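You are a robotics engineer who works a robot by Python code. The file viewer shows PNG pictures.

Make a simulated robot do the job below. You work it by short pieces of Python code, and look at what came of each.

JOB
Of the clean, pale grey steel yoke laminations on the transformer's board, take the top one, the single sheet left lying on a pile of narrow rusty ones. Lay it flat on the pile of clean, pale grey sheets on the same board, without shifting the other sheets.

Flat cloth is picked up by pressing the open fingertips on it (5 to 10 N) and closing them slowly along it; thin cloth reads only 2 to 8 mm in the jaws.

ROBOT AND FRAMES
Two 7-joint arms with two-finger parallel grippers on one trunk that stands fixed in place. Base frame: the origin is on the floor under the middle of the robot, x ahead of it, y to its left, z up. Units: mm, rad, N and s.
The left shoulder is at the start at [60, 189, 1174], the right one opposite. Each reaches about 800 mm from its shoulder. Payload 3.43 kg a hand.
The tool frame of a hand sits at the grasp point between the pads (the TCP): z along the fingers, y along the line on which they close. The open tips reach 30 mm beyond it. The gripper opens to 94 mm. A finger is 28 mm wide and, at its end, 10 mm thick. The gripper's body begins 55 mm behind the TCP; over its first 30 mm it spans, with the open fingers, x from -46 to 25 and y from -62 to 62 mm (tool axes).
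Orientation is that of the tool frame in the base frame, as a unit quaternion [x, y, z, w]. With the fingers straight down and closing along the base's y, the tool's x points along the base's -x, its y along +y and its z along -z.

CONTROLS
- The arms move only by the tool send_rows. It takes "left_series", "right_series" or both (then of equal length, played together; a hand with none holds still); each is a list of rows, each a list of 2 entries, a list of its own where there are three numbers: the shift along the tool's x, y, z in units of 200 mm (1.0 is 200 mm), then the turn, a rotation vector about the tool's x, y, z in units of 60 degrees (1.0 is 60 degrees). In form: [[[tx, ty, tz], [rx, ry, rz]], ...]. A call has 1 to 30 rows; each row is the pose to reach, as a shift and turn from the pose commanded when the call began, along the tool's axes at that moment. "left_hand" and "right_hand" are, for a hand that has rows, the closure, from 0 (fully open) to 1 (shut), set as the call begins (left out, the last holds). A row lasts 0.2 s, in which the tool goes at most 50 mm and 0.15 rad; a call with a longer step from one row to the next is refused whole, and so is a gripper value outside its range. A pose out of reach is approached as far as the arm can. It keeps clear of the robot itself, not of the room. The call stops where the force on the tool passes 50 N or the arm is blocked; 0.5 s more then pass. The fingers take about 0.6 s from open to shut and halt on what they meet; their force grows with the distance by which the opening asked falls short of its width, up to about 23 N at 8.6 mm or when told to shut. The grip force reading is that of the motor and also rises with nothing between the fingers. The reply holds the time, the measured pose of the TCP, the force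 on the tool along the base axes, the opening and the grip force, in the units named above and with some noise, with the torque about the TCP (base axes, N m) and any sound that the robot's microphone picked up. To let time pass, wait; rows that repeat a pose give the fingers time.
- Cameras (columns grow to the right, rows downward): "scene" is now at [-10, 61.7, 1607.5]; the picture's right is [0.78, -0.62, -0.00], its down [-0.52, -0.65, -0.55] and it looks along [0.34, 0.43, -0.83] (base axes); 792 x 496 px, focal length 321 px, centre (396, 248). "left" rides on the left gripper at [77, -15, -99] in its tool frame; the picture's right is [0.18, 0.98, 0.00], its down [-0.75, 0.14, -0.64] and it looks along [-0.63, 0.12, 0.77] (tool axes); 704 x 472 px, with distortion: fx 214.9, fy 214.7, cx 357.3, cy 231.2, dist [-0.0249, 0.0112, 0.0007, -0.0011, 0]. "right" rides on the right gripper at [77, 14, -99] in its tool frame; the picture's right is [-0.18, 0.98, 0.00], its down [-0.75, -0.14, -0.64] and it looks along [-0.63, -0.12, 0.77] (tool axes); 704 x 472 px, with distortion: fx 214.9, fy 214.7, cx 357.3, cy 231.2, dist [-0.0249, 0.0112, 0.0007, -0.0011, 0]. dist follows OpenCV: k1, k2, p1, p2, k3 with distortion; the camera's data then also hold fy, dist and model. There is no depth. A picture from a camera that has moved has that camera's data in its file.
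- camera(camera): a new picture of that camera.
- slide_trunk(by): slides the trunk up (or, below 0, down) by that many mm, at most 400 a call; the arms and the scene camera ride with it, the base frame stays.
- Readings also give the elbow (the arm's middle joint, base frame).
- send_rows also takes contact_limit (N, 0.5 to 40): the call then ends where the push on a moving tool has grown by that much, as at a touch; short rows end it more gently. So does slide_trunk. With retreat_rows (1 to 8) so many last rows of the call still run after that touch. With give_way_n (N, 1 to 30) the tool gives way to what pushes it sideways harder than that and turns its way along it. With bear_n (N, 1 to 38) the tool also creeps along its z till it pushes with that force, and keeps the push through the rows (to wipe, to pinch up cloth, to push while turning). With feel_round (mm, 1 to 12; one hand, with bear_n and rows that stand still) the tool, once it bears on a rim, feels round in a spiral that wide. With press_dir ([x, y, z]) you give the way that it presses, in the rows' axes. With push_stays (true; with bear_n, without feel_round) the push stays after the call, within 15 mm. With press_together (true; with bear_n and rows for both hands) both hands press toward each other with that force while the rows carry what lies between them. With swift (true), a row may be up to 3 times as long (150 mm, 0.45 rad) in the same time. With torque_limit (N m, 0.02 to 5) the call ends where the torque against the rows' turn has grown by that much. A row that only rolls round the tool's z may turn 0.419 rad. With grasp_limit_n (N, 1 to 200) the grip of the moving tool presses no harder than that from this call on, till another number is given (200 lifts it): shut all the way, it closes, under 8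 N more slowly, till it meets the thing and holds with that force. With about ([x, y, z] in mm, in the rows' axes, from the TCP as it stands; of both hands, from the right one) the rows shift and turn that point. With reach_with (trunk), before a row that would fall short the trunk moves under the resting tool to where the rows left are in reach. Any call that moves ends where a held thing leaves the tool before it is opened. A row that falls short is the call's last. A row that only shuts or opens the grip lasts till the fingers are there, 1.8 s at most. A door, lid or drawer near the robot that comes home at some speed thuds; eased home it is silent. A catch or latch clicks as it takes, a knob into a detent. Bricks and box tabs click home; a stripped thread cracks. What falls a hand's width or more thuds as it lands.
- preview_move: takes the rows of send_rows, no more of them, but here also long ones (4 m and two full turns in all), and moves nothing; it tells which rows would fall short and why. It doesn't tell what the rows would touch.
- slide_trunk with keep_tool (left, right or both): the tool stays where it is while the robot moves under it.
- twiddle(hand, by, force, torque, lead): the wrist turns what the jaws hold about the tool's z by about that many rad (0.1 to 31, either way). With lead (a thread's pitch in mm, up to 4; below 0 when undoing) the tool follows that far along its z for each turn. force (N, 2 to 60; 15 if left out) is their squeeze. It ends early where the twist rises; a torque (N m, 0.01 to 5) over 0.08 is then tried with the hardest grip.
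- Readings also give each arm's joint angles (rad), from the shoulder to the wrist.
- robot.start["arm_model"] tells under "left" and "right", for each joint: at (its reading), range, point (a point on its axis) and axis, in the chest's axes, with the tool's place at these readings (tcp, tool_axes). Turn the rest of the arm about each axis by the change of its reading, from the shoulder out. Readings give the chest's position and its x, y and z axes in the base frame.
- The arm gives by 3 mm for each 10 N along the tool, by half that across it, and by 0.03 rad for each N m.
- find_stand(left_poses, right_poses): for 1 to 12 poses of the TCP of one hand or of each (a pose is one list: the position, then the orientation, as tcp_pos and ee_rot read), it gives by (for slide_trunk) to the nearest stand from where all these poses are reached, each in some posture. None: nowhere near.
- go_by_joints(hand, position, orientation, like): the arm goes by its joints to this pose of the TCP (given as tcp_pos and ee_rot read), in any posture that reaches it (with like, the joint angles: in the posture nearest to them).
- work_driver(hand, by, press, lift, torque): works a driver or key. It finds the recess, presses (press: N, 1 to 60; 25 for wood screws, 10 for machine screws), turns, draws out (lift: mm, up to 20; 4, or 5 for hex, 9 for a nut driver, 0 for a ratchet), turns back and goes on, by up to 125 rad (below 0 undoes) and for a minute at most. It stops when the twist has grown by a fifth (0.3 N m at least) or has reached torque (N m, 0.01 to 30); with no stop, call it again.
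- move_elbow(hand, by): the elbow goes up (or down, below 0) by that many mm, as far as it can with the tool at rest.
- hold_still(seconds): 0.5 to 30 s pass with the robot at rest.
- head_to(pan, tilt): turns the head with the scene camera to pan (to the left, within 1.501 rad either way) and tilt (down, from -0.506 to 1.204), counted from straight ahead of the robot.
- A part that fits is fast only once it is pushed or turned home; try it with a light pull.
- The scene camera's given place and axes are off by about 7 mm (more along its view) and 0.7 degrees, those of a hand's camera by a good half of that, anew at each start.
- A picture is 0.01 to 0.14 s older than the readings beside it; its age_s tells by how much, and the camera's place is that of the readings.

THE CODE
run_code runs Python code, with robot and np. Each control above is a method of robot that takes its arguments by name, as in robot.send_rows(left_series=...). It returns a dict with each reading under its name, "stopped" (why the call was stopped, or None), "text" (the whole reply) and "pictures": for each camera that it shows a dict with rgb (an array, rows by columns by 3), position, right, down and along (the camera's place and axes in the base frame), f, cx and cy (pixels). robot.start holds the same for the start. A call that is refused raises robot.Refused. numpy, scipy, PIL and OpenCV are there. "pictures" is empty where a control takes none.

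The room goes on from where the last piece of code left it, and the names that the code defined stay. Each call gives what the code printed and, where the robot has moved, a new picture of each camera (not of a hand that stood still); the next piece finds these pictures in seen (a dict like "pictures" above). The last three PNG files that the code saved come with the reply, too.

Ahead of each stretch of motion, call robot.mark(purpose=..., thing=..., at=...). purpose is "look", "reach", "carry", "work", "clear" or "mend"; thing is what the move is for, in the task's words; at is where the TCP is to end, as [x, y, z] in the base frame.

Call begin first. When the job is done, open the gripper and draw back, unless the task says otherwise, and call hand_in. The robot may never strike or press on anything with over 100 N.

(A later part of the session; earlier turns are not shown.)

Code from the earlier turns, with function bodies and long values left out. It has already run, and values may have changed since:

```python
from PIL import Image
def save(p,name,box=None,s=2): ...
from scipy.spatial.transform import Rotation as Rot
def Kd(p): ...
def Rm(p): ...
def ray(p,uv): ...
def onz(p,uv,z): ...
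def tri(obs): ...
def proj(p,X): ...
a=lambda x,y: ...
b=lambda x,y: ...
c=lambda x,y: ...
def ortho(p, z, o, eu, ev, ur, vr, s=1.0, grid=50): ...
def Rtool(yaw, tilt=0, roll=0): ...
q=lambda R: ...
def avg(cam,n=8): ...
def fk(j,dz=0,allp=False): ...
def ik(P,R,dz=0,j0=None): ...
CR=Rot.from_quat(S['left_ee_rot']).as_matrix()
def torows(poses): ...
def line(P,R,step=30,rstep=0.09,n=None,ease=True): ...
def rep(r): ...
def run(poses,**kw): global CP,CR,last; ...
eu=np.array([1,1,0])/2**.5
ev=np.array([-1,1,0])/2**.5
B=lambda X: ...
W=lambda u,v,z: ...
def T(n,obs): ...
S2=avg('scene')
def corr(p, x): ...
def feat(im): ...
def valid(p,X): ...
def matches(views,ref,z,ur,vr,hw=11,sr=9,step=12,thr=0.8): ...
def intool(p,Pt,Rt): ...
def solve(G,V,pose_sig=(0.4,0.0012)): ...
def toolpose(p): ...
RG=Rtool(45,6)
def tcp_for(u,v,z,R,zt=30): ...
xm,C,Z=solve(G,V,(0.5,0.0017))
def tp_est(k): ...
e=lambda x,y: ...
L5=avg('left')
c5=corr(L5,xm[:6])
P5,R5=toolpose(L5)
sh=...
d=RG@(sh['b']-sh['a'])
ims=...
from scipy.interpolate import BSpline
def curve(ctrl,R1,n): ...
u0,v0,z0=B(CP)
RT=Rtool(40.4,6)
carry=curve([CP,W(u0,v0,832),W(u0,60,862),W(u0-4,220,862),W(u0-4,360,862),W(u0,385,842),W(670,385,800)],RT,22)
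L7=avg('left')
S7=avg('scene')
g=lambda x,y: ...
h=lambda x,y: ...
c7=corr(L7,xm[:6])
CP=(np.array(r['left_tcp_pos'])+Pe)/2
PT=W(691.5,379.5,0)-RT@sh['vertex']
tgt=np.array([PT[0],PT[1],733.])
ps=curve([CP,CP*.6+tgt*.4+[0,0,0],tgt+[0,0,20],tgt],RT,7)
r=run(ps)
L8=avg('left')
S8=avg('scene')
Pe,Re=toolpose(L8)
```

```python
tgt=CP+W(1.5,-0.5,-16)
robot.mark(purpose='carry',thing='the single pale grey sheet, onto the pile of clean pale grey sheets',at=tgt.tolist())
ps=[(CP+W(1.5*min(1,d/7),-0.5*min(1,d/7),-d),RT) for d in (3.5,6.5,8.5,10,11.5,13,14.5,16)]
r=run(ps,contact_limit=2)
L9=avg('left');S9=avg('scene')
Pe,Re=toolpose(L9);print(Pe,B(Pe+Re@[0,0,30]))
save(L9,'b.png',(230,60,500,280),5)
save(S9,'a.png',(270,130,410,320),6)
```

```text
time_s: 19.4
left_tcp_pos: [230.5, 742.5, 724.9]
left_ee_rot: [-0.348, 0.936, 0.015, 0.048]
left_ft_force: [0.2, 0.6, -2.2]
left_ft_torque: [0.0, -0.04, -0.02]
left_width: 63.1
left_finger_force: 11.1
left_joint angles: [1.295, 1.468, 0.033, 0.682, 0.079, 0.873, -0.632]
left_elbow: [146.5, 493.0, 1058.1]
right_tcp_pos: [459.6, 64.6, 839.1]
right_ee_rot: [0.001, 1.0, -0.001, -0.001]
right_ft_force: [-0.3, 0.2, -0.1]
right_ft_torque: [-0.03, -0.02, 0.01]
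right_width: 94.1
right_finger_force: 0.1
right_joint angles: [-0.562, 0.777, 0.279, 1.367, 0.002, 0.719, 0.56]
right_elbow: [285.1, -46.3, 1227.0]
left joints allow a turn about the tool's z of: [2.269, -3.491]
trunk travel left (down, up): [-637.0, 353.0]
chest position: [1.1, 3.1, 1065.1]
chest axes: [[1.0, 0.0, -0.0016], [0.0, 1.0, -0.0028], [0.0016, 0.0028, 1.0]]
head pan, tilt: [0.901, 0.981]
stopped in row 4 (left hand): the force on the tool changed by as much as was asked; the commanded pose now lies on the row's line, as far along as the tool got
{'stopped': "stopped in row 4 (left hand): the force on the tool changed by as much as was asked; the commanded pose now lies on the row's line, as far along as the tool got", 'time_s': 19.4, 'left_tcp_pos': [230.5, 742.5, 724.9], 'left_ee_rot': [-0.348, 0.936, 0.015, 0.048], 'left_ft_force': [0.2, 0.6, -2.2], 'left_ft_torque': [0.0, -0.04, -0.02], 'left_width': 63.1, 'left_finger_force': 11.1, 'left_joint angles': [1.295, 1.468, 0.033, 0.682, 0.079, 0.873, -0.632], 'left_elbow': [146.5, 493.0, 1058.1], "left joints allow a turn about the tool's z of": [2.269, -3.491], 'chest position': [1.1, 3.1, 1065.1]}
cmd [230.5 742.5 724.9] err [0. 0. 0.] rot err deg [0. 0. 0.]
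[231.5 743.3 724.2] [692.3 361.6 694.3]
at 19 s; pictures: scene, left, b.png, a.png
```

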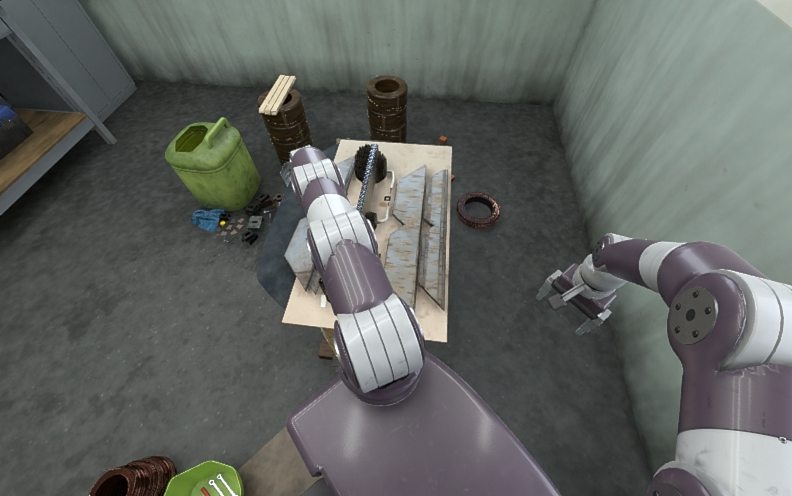

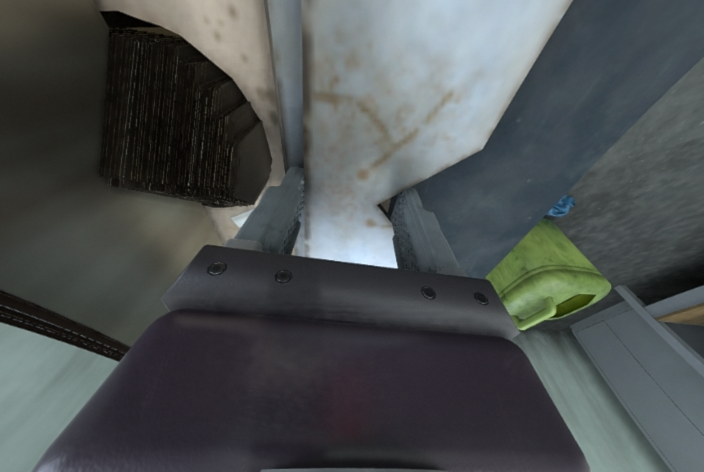

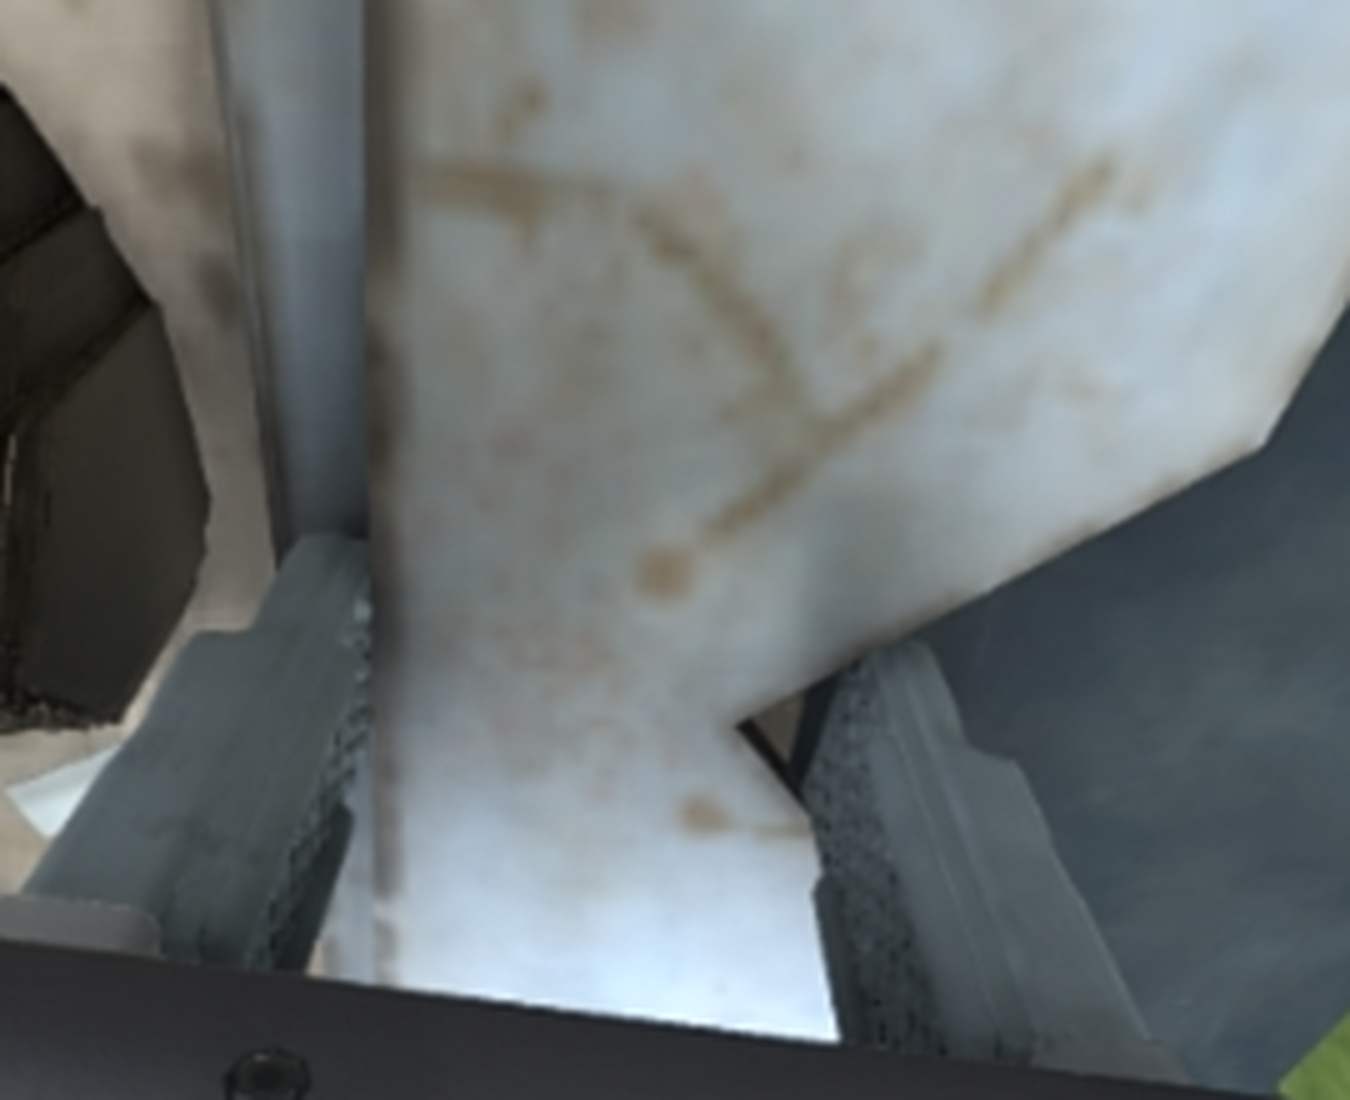

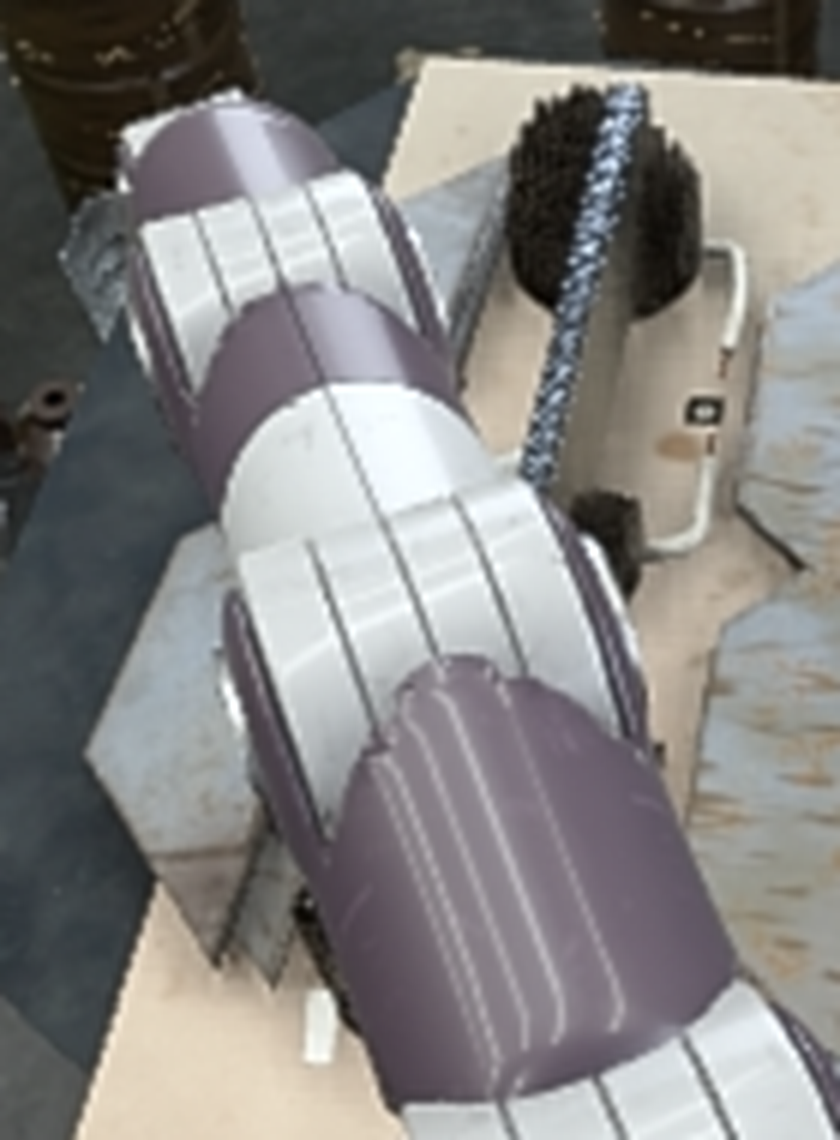

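```python
robot.mark(purpose='clear',thing='the single pale grey sheet',at=CP.tolist())
r=run([(CP.copy(),CR.copy())],left_hand=0.27)
print(r['text'][-300:])
L10=avg('left');S10=avg('scene')
save(L10,'b.png',(230,60,500,280),5)
save(S10,'a.png',(270,130,410,320),6)
```

```text
{'stopped': None, 'time_s': 19.9, 'left_tcp_pos': [230.3, 742.7, 724.8], 'left_ee_rot': [-0.348, 0.936, 0.015, 0.048], 'left_ft_force': [0.8, 0.4, -0.3], 'left_mean force': [-0.32, 0.3, -0.75], 'left_ft_torque': [-0.01, 0.01, 0.02], 'left_width': 69.0, 'left_finger_force': 0.1, 'left_joint angles': [1.295, 1.473, 0.03, 0.677, 0.079, 0.878, -0.63], 'left_elbow': [147.1, 496.0, 1055.3], "left joints allow a turn about the tool's z of": [2.269, -3.491], 'chest position': [1.1, 2.9, 1065.2]}
cmd [230.5 742.5 724.9] err [-0.2  0.2 -0.1] rot err deg [0. 0. 0.]
19, 0.562]
right_elbow: [285.1, -46.3, 1227.0]
left joints allow a turn about the tool's z of: [2.269, -3.491]
trunk travel left (down, up): [-637.0, 353.0]
chest position: [1.1, 2.9, 1065.2]
chest axes: [[1.0, 0.0, -0.0016], [0.0, 1.0, -0.0025], [0.0016, 0.0025, 1.0]]
head pan, tilt: [0.901, 0.981]
at 20 s; pictures: scene, left, b.png, a.png
```

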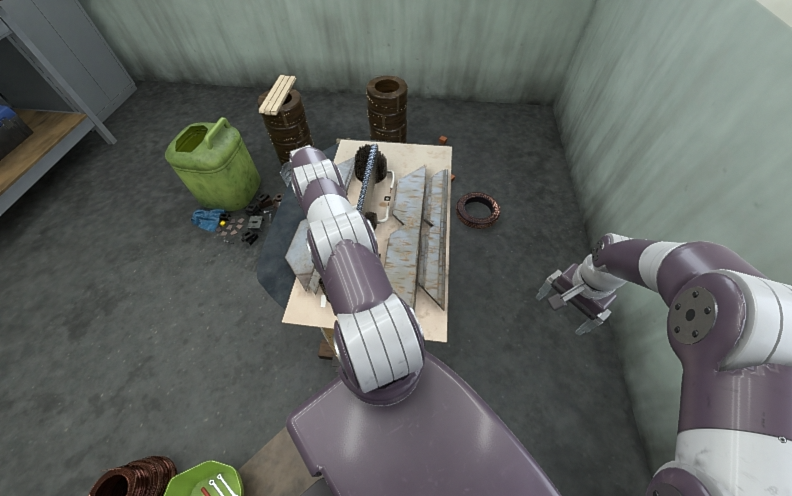

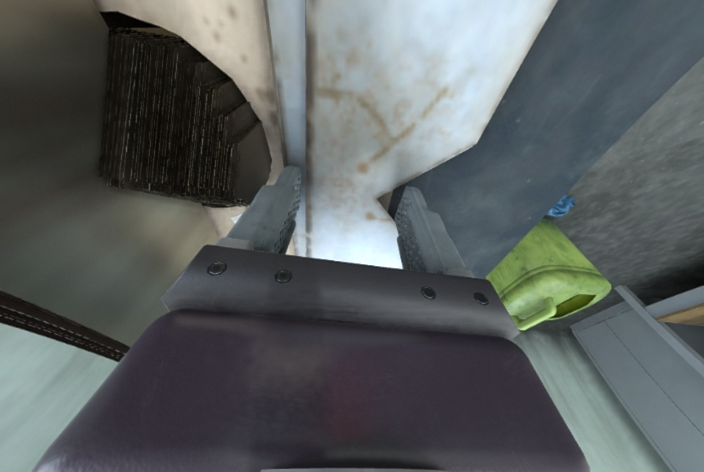

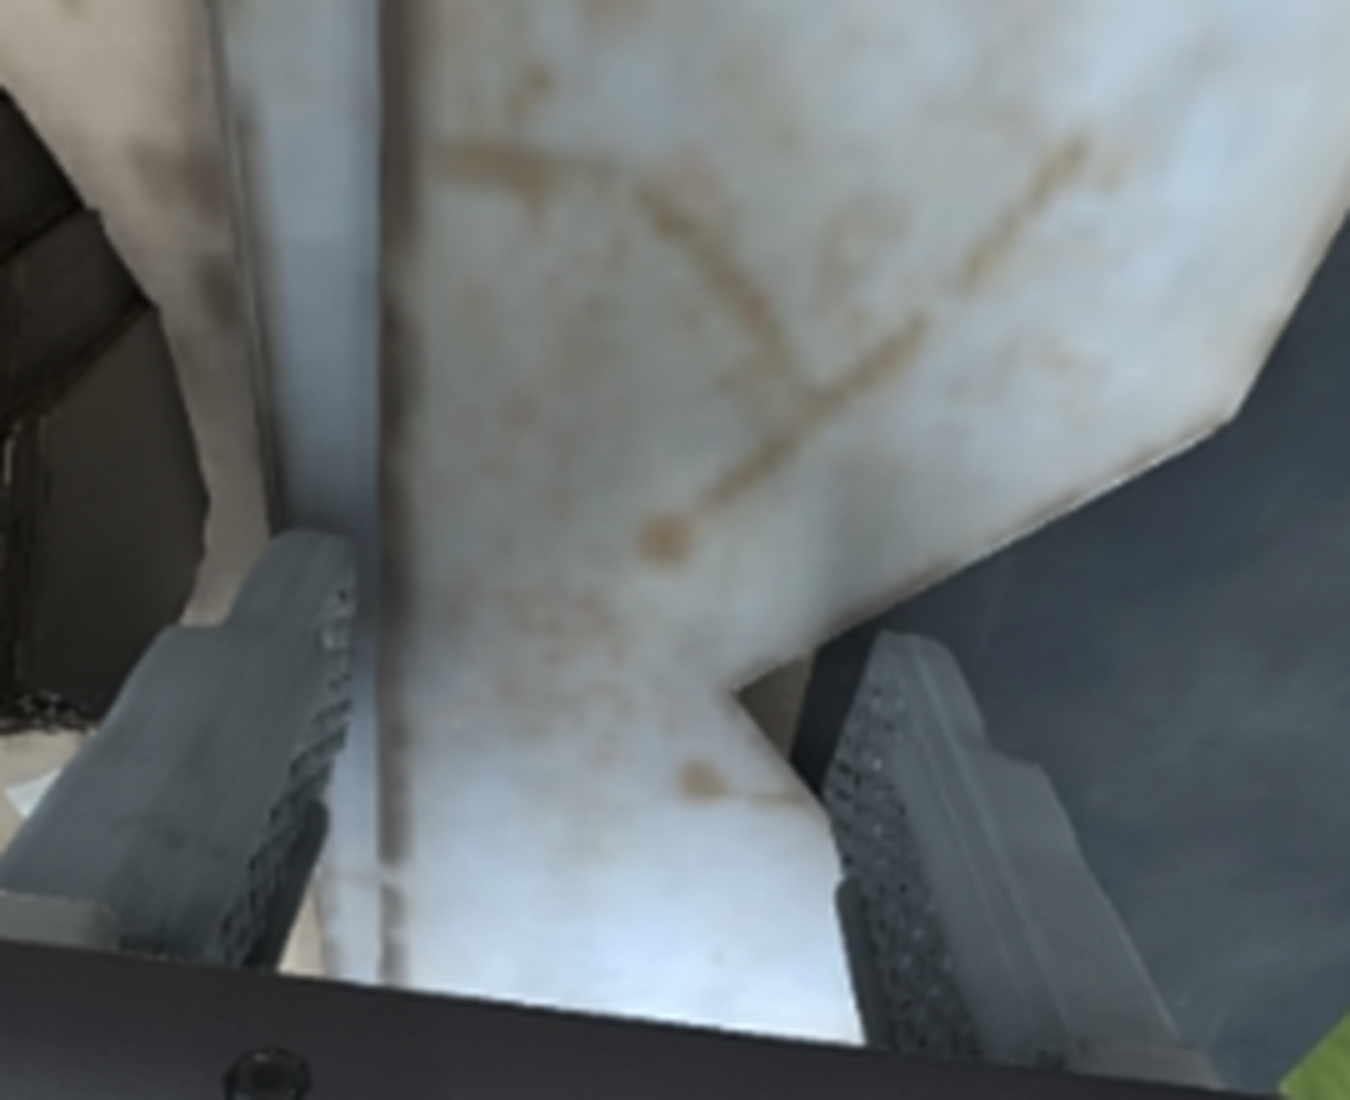

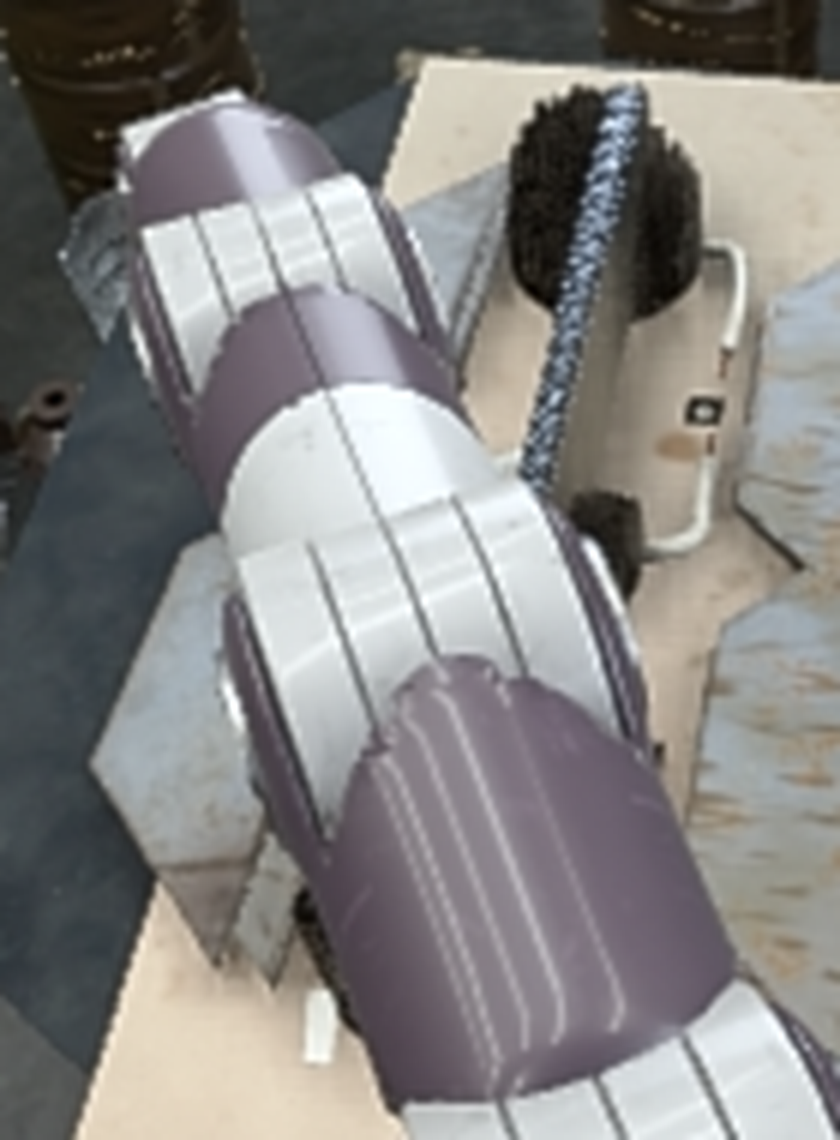

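```python
u1,v1,z1=B(CP)
end=W(570,345,900)
robot.mark(purpose='clear',thing='the single pale grey sheet',at=end.tolist())
ps=curve([CP,W(u1,v1,800),W(u1-30,v1,875),end],CR.copy(),11)
print(robot.preview_move(left_series=torows(ps))['text'])
r=run(ps[:3])
if not r['stopped']: r=run(ps[3:],left_hand=0.0)
L11=avg('left');S11=avg('scene')
c11=corr(L11,xm[:6])
ims=[ortho(C['L0'],692,(0,0),eu,ev,(380,1020),(240,460),2.2,20),ortho(c11,693,(0,0),eu,ev,(380,1020),(240,460),2.2,20)]
Image.fromarray(np.vstack(ims)).save('b.png')
ims=[ortho(p,709,(0,0),eu,ev,(360,1000),(-70,150),2.2,20) for p in (S2,S11)]
Image.fromarray(np.vstack(ims)).save('a.png')
save(np.hstack([S2['rgb'][130:330,275:460],S11['rgb'][130:330,275:460]]),'c.png',None,4)
```

```text
every row is in reach
{'stopped': None, 'time_s': 20.9, 'left_tcp_pos': [229.9, 740.5, 767.4], 'left_ee_rot': [-0.348, 0.936, 0.016, 0.049], 'left_ft_force': [-0.1, 0.2, 0.2], 'left_ft_torque': [0.02, 0.01, -0.01], 'left_width': 69.0, 'left_finger_force': 0.0, 'left_joint angles': [1.297, 1.316, 0.068, 0.801, 0.079, 0.869, -0.635], 'left_elbow': [141.0, 495.4, 1099.9], "left joints allow a turn about the tool's z of": [2.269, -3.665], 'chest position': [1.3, 3.1, 1065.5]}
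cmd [228.2 740.1 766.6] err [1.7 0.4 0.8] rot err deg [ 0.1 -0.1  0. ]
{'stopped': None, 'time_s': 22.9, 'left_tcp_pos': [158.5, 646.4, 898.6], 'left_ee_rot': [-0.348, 0.936, 0.019, 0.053], 'left_ft_force': [-0.8, 0.1, 0.0], 'left_ft_torque': [0.02, -0.03, 0.02], 'left_width': 93.9, 'left_finger_force': 0.0, 'left_joint angles': [1.393, 0.593, 0.276, 1.489, 0.112, 0.696, -0.763], 'left_elbow': [105.6, 416.9, 1272.8], "left joints allow a turn about the tool's z of": [2.094, -3.665], 'chest position': [1.1, 3.1, 1065.6]}
cmd [159.1 647.  900. ] err [-0.6 -0.6 -1.4] rot err deg [ 0.6 -0.4  0. ]
at 23 s; pictures: scene, left, b.png, a.png, c.png
```

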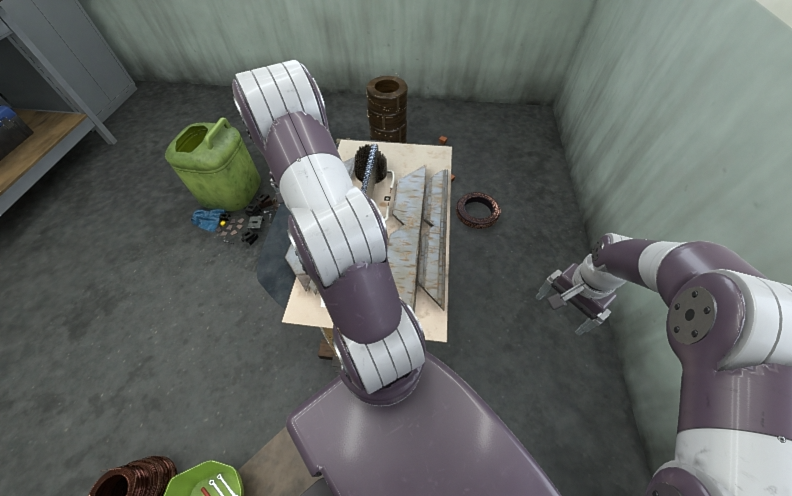

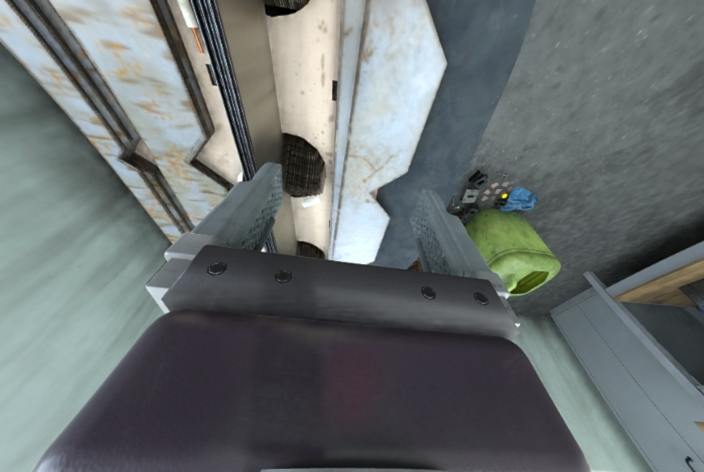

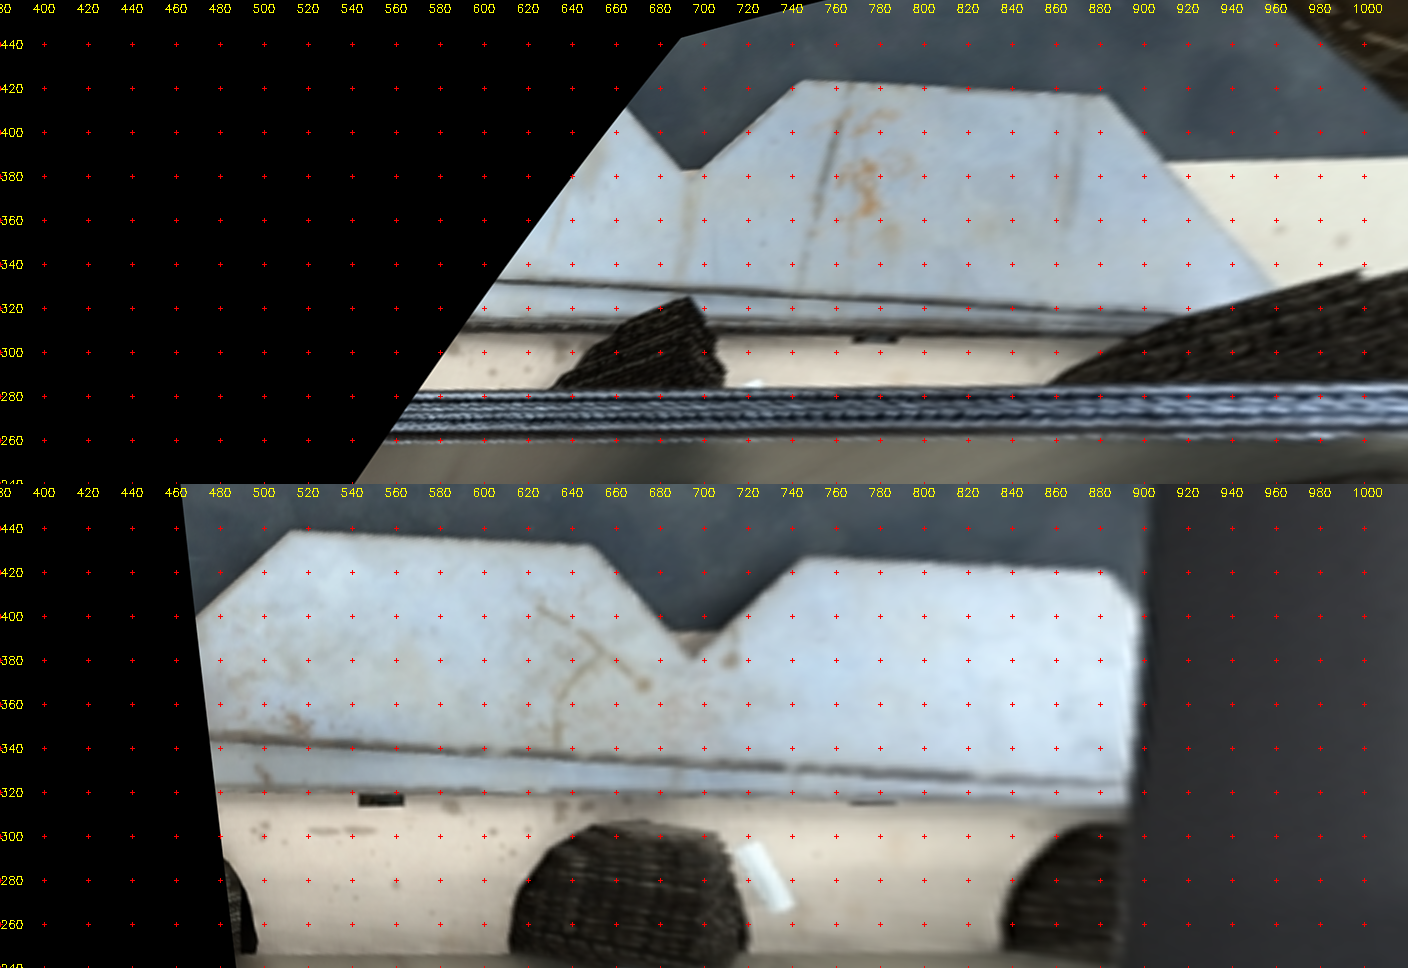

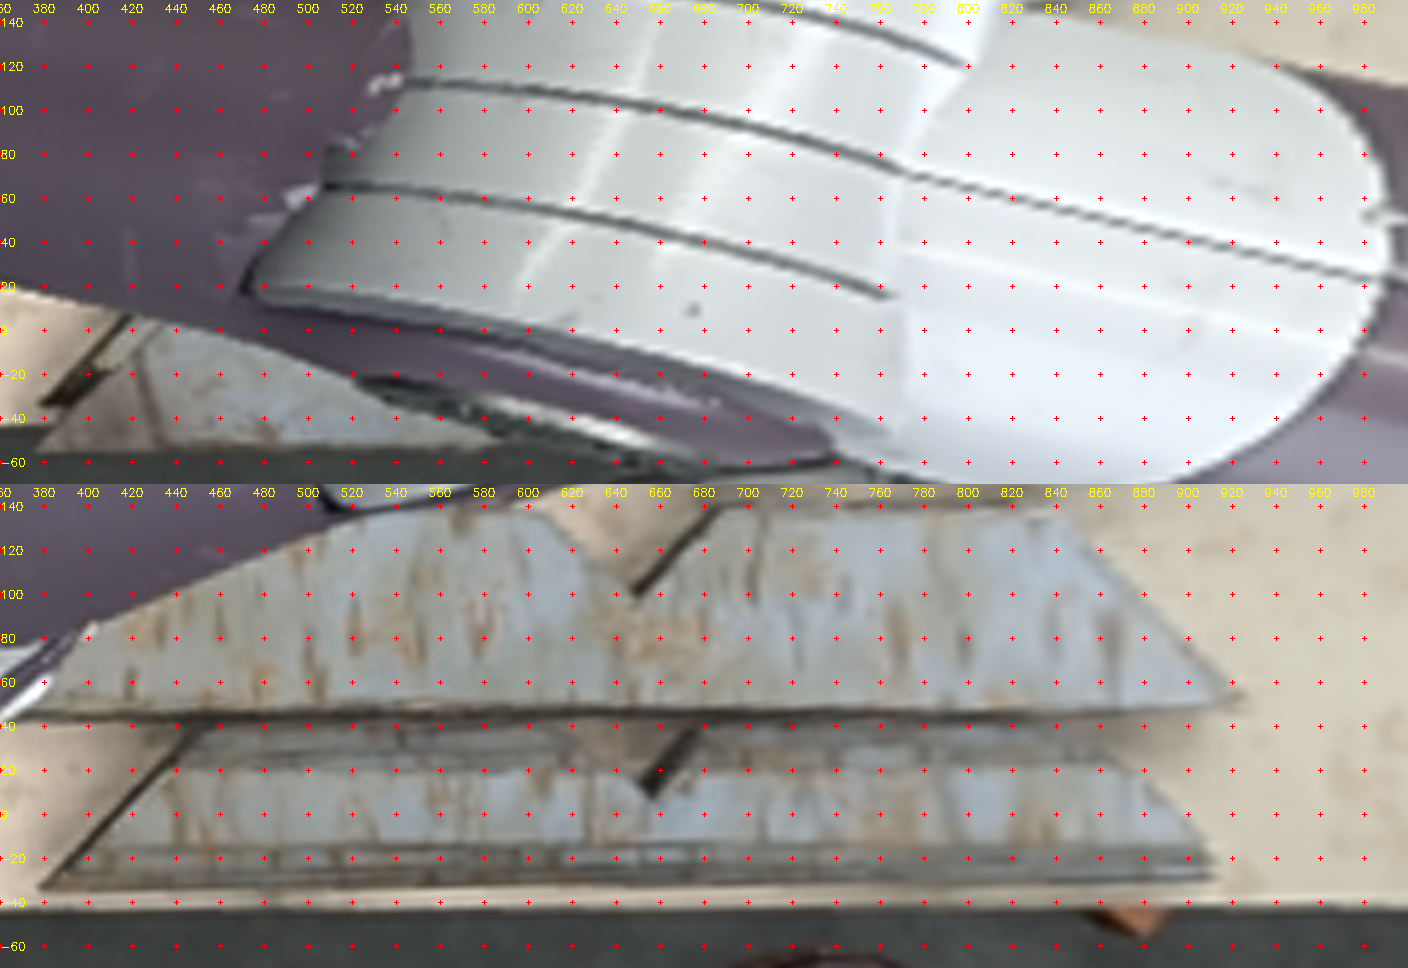

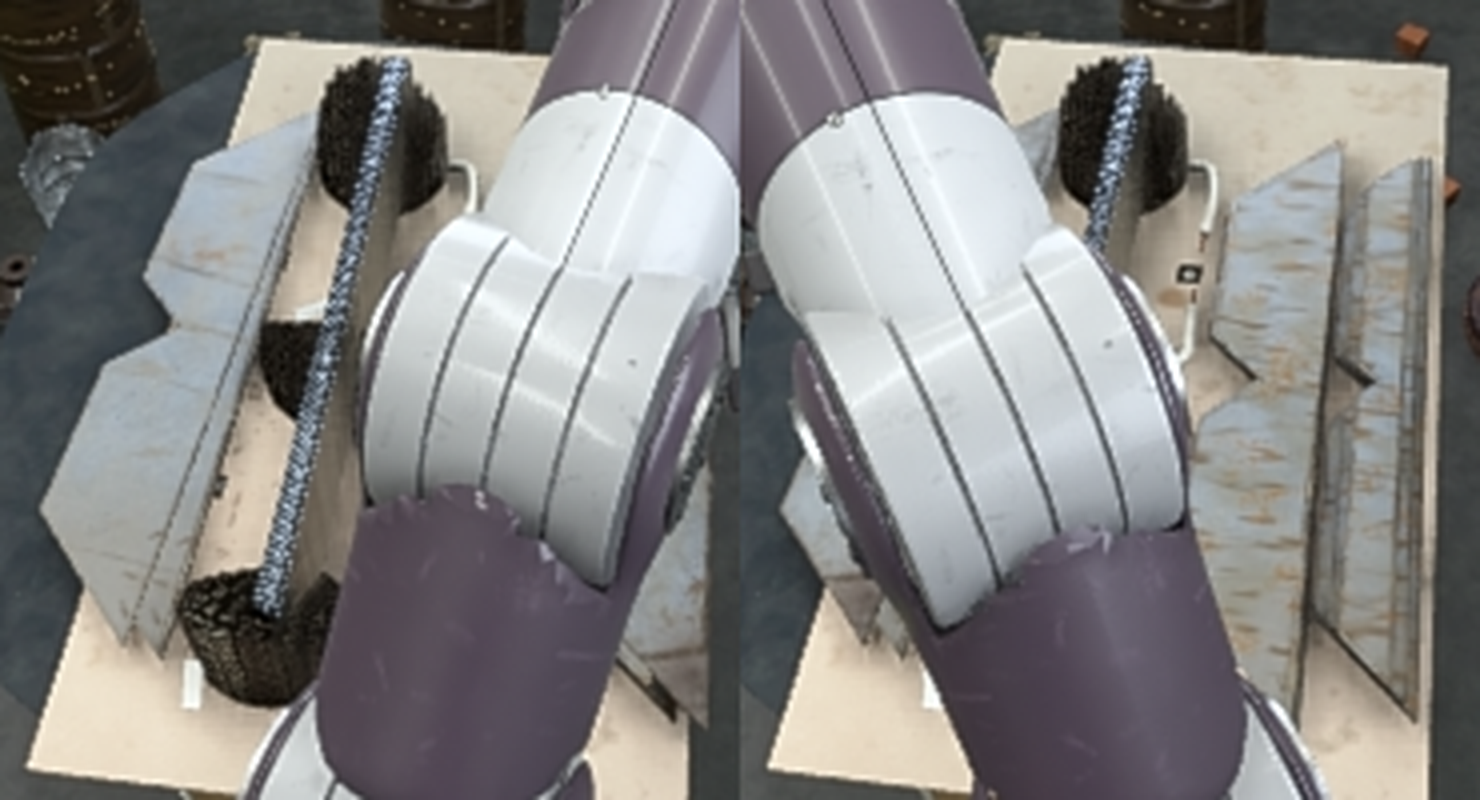

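Request:
hand_in()

```text
Handed in.
```

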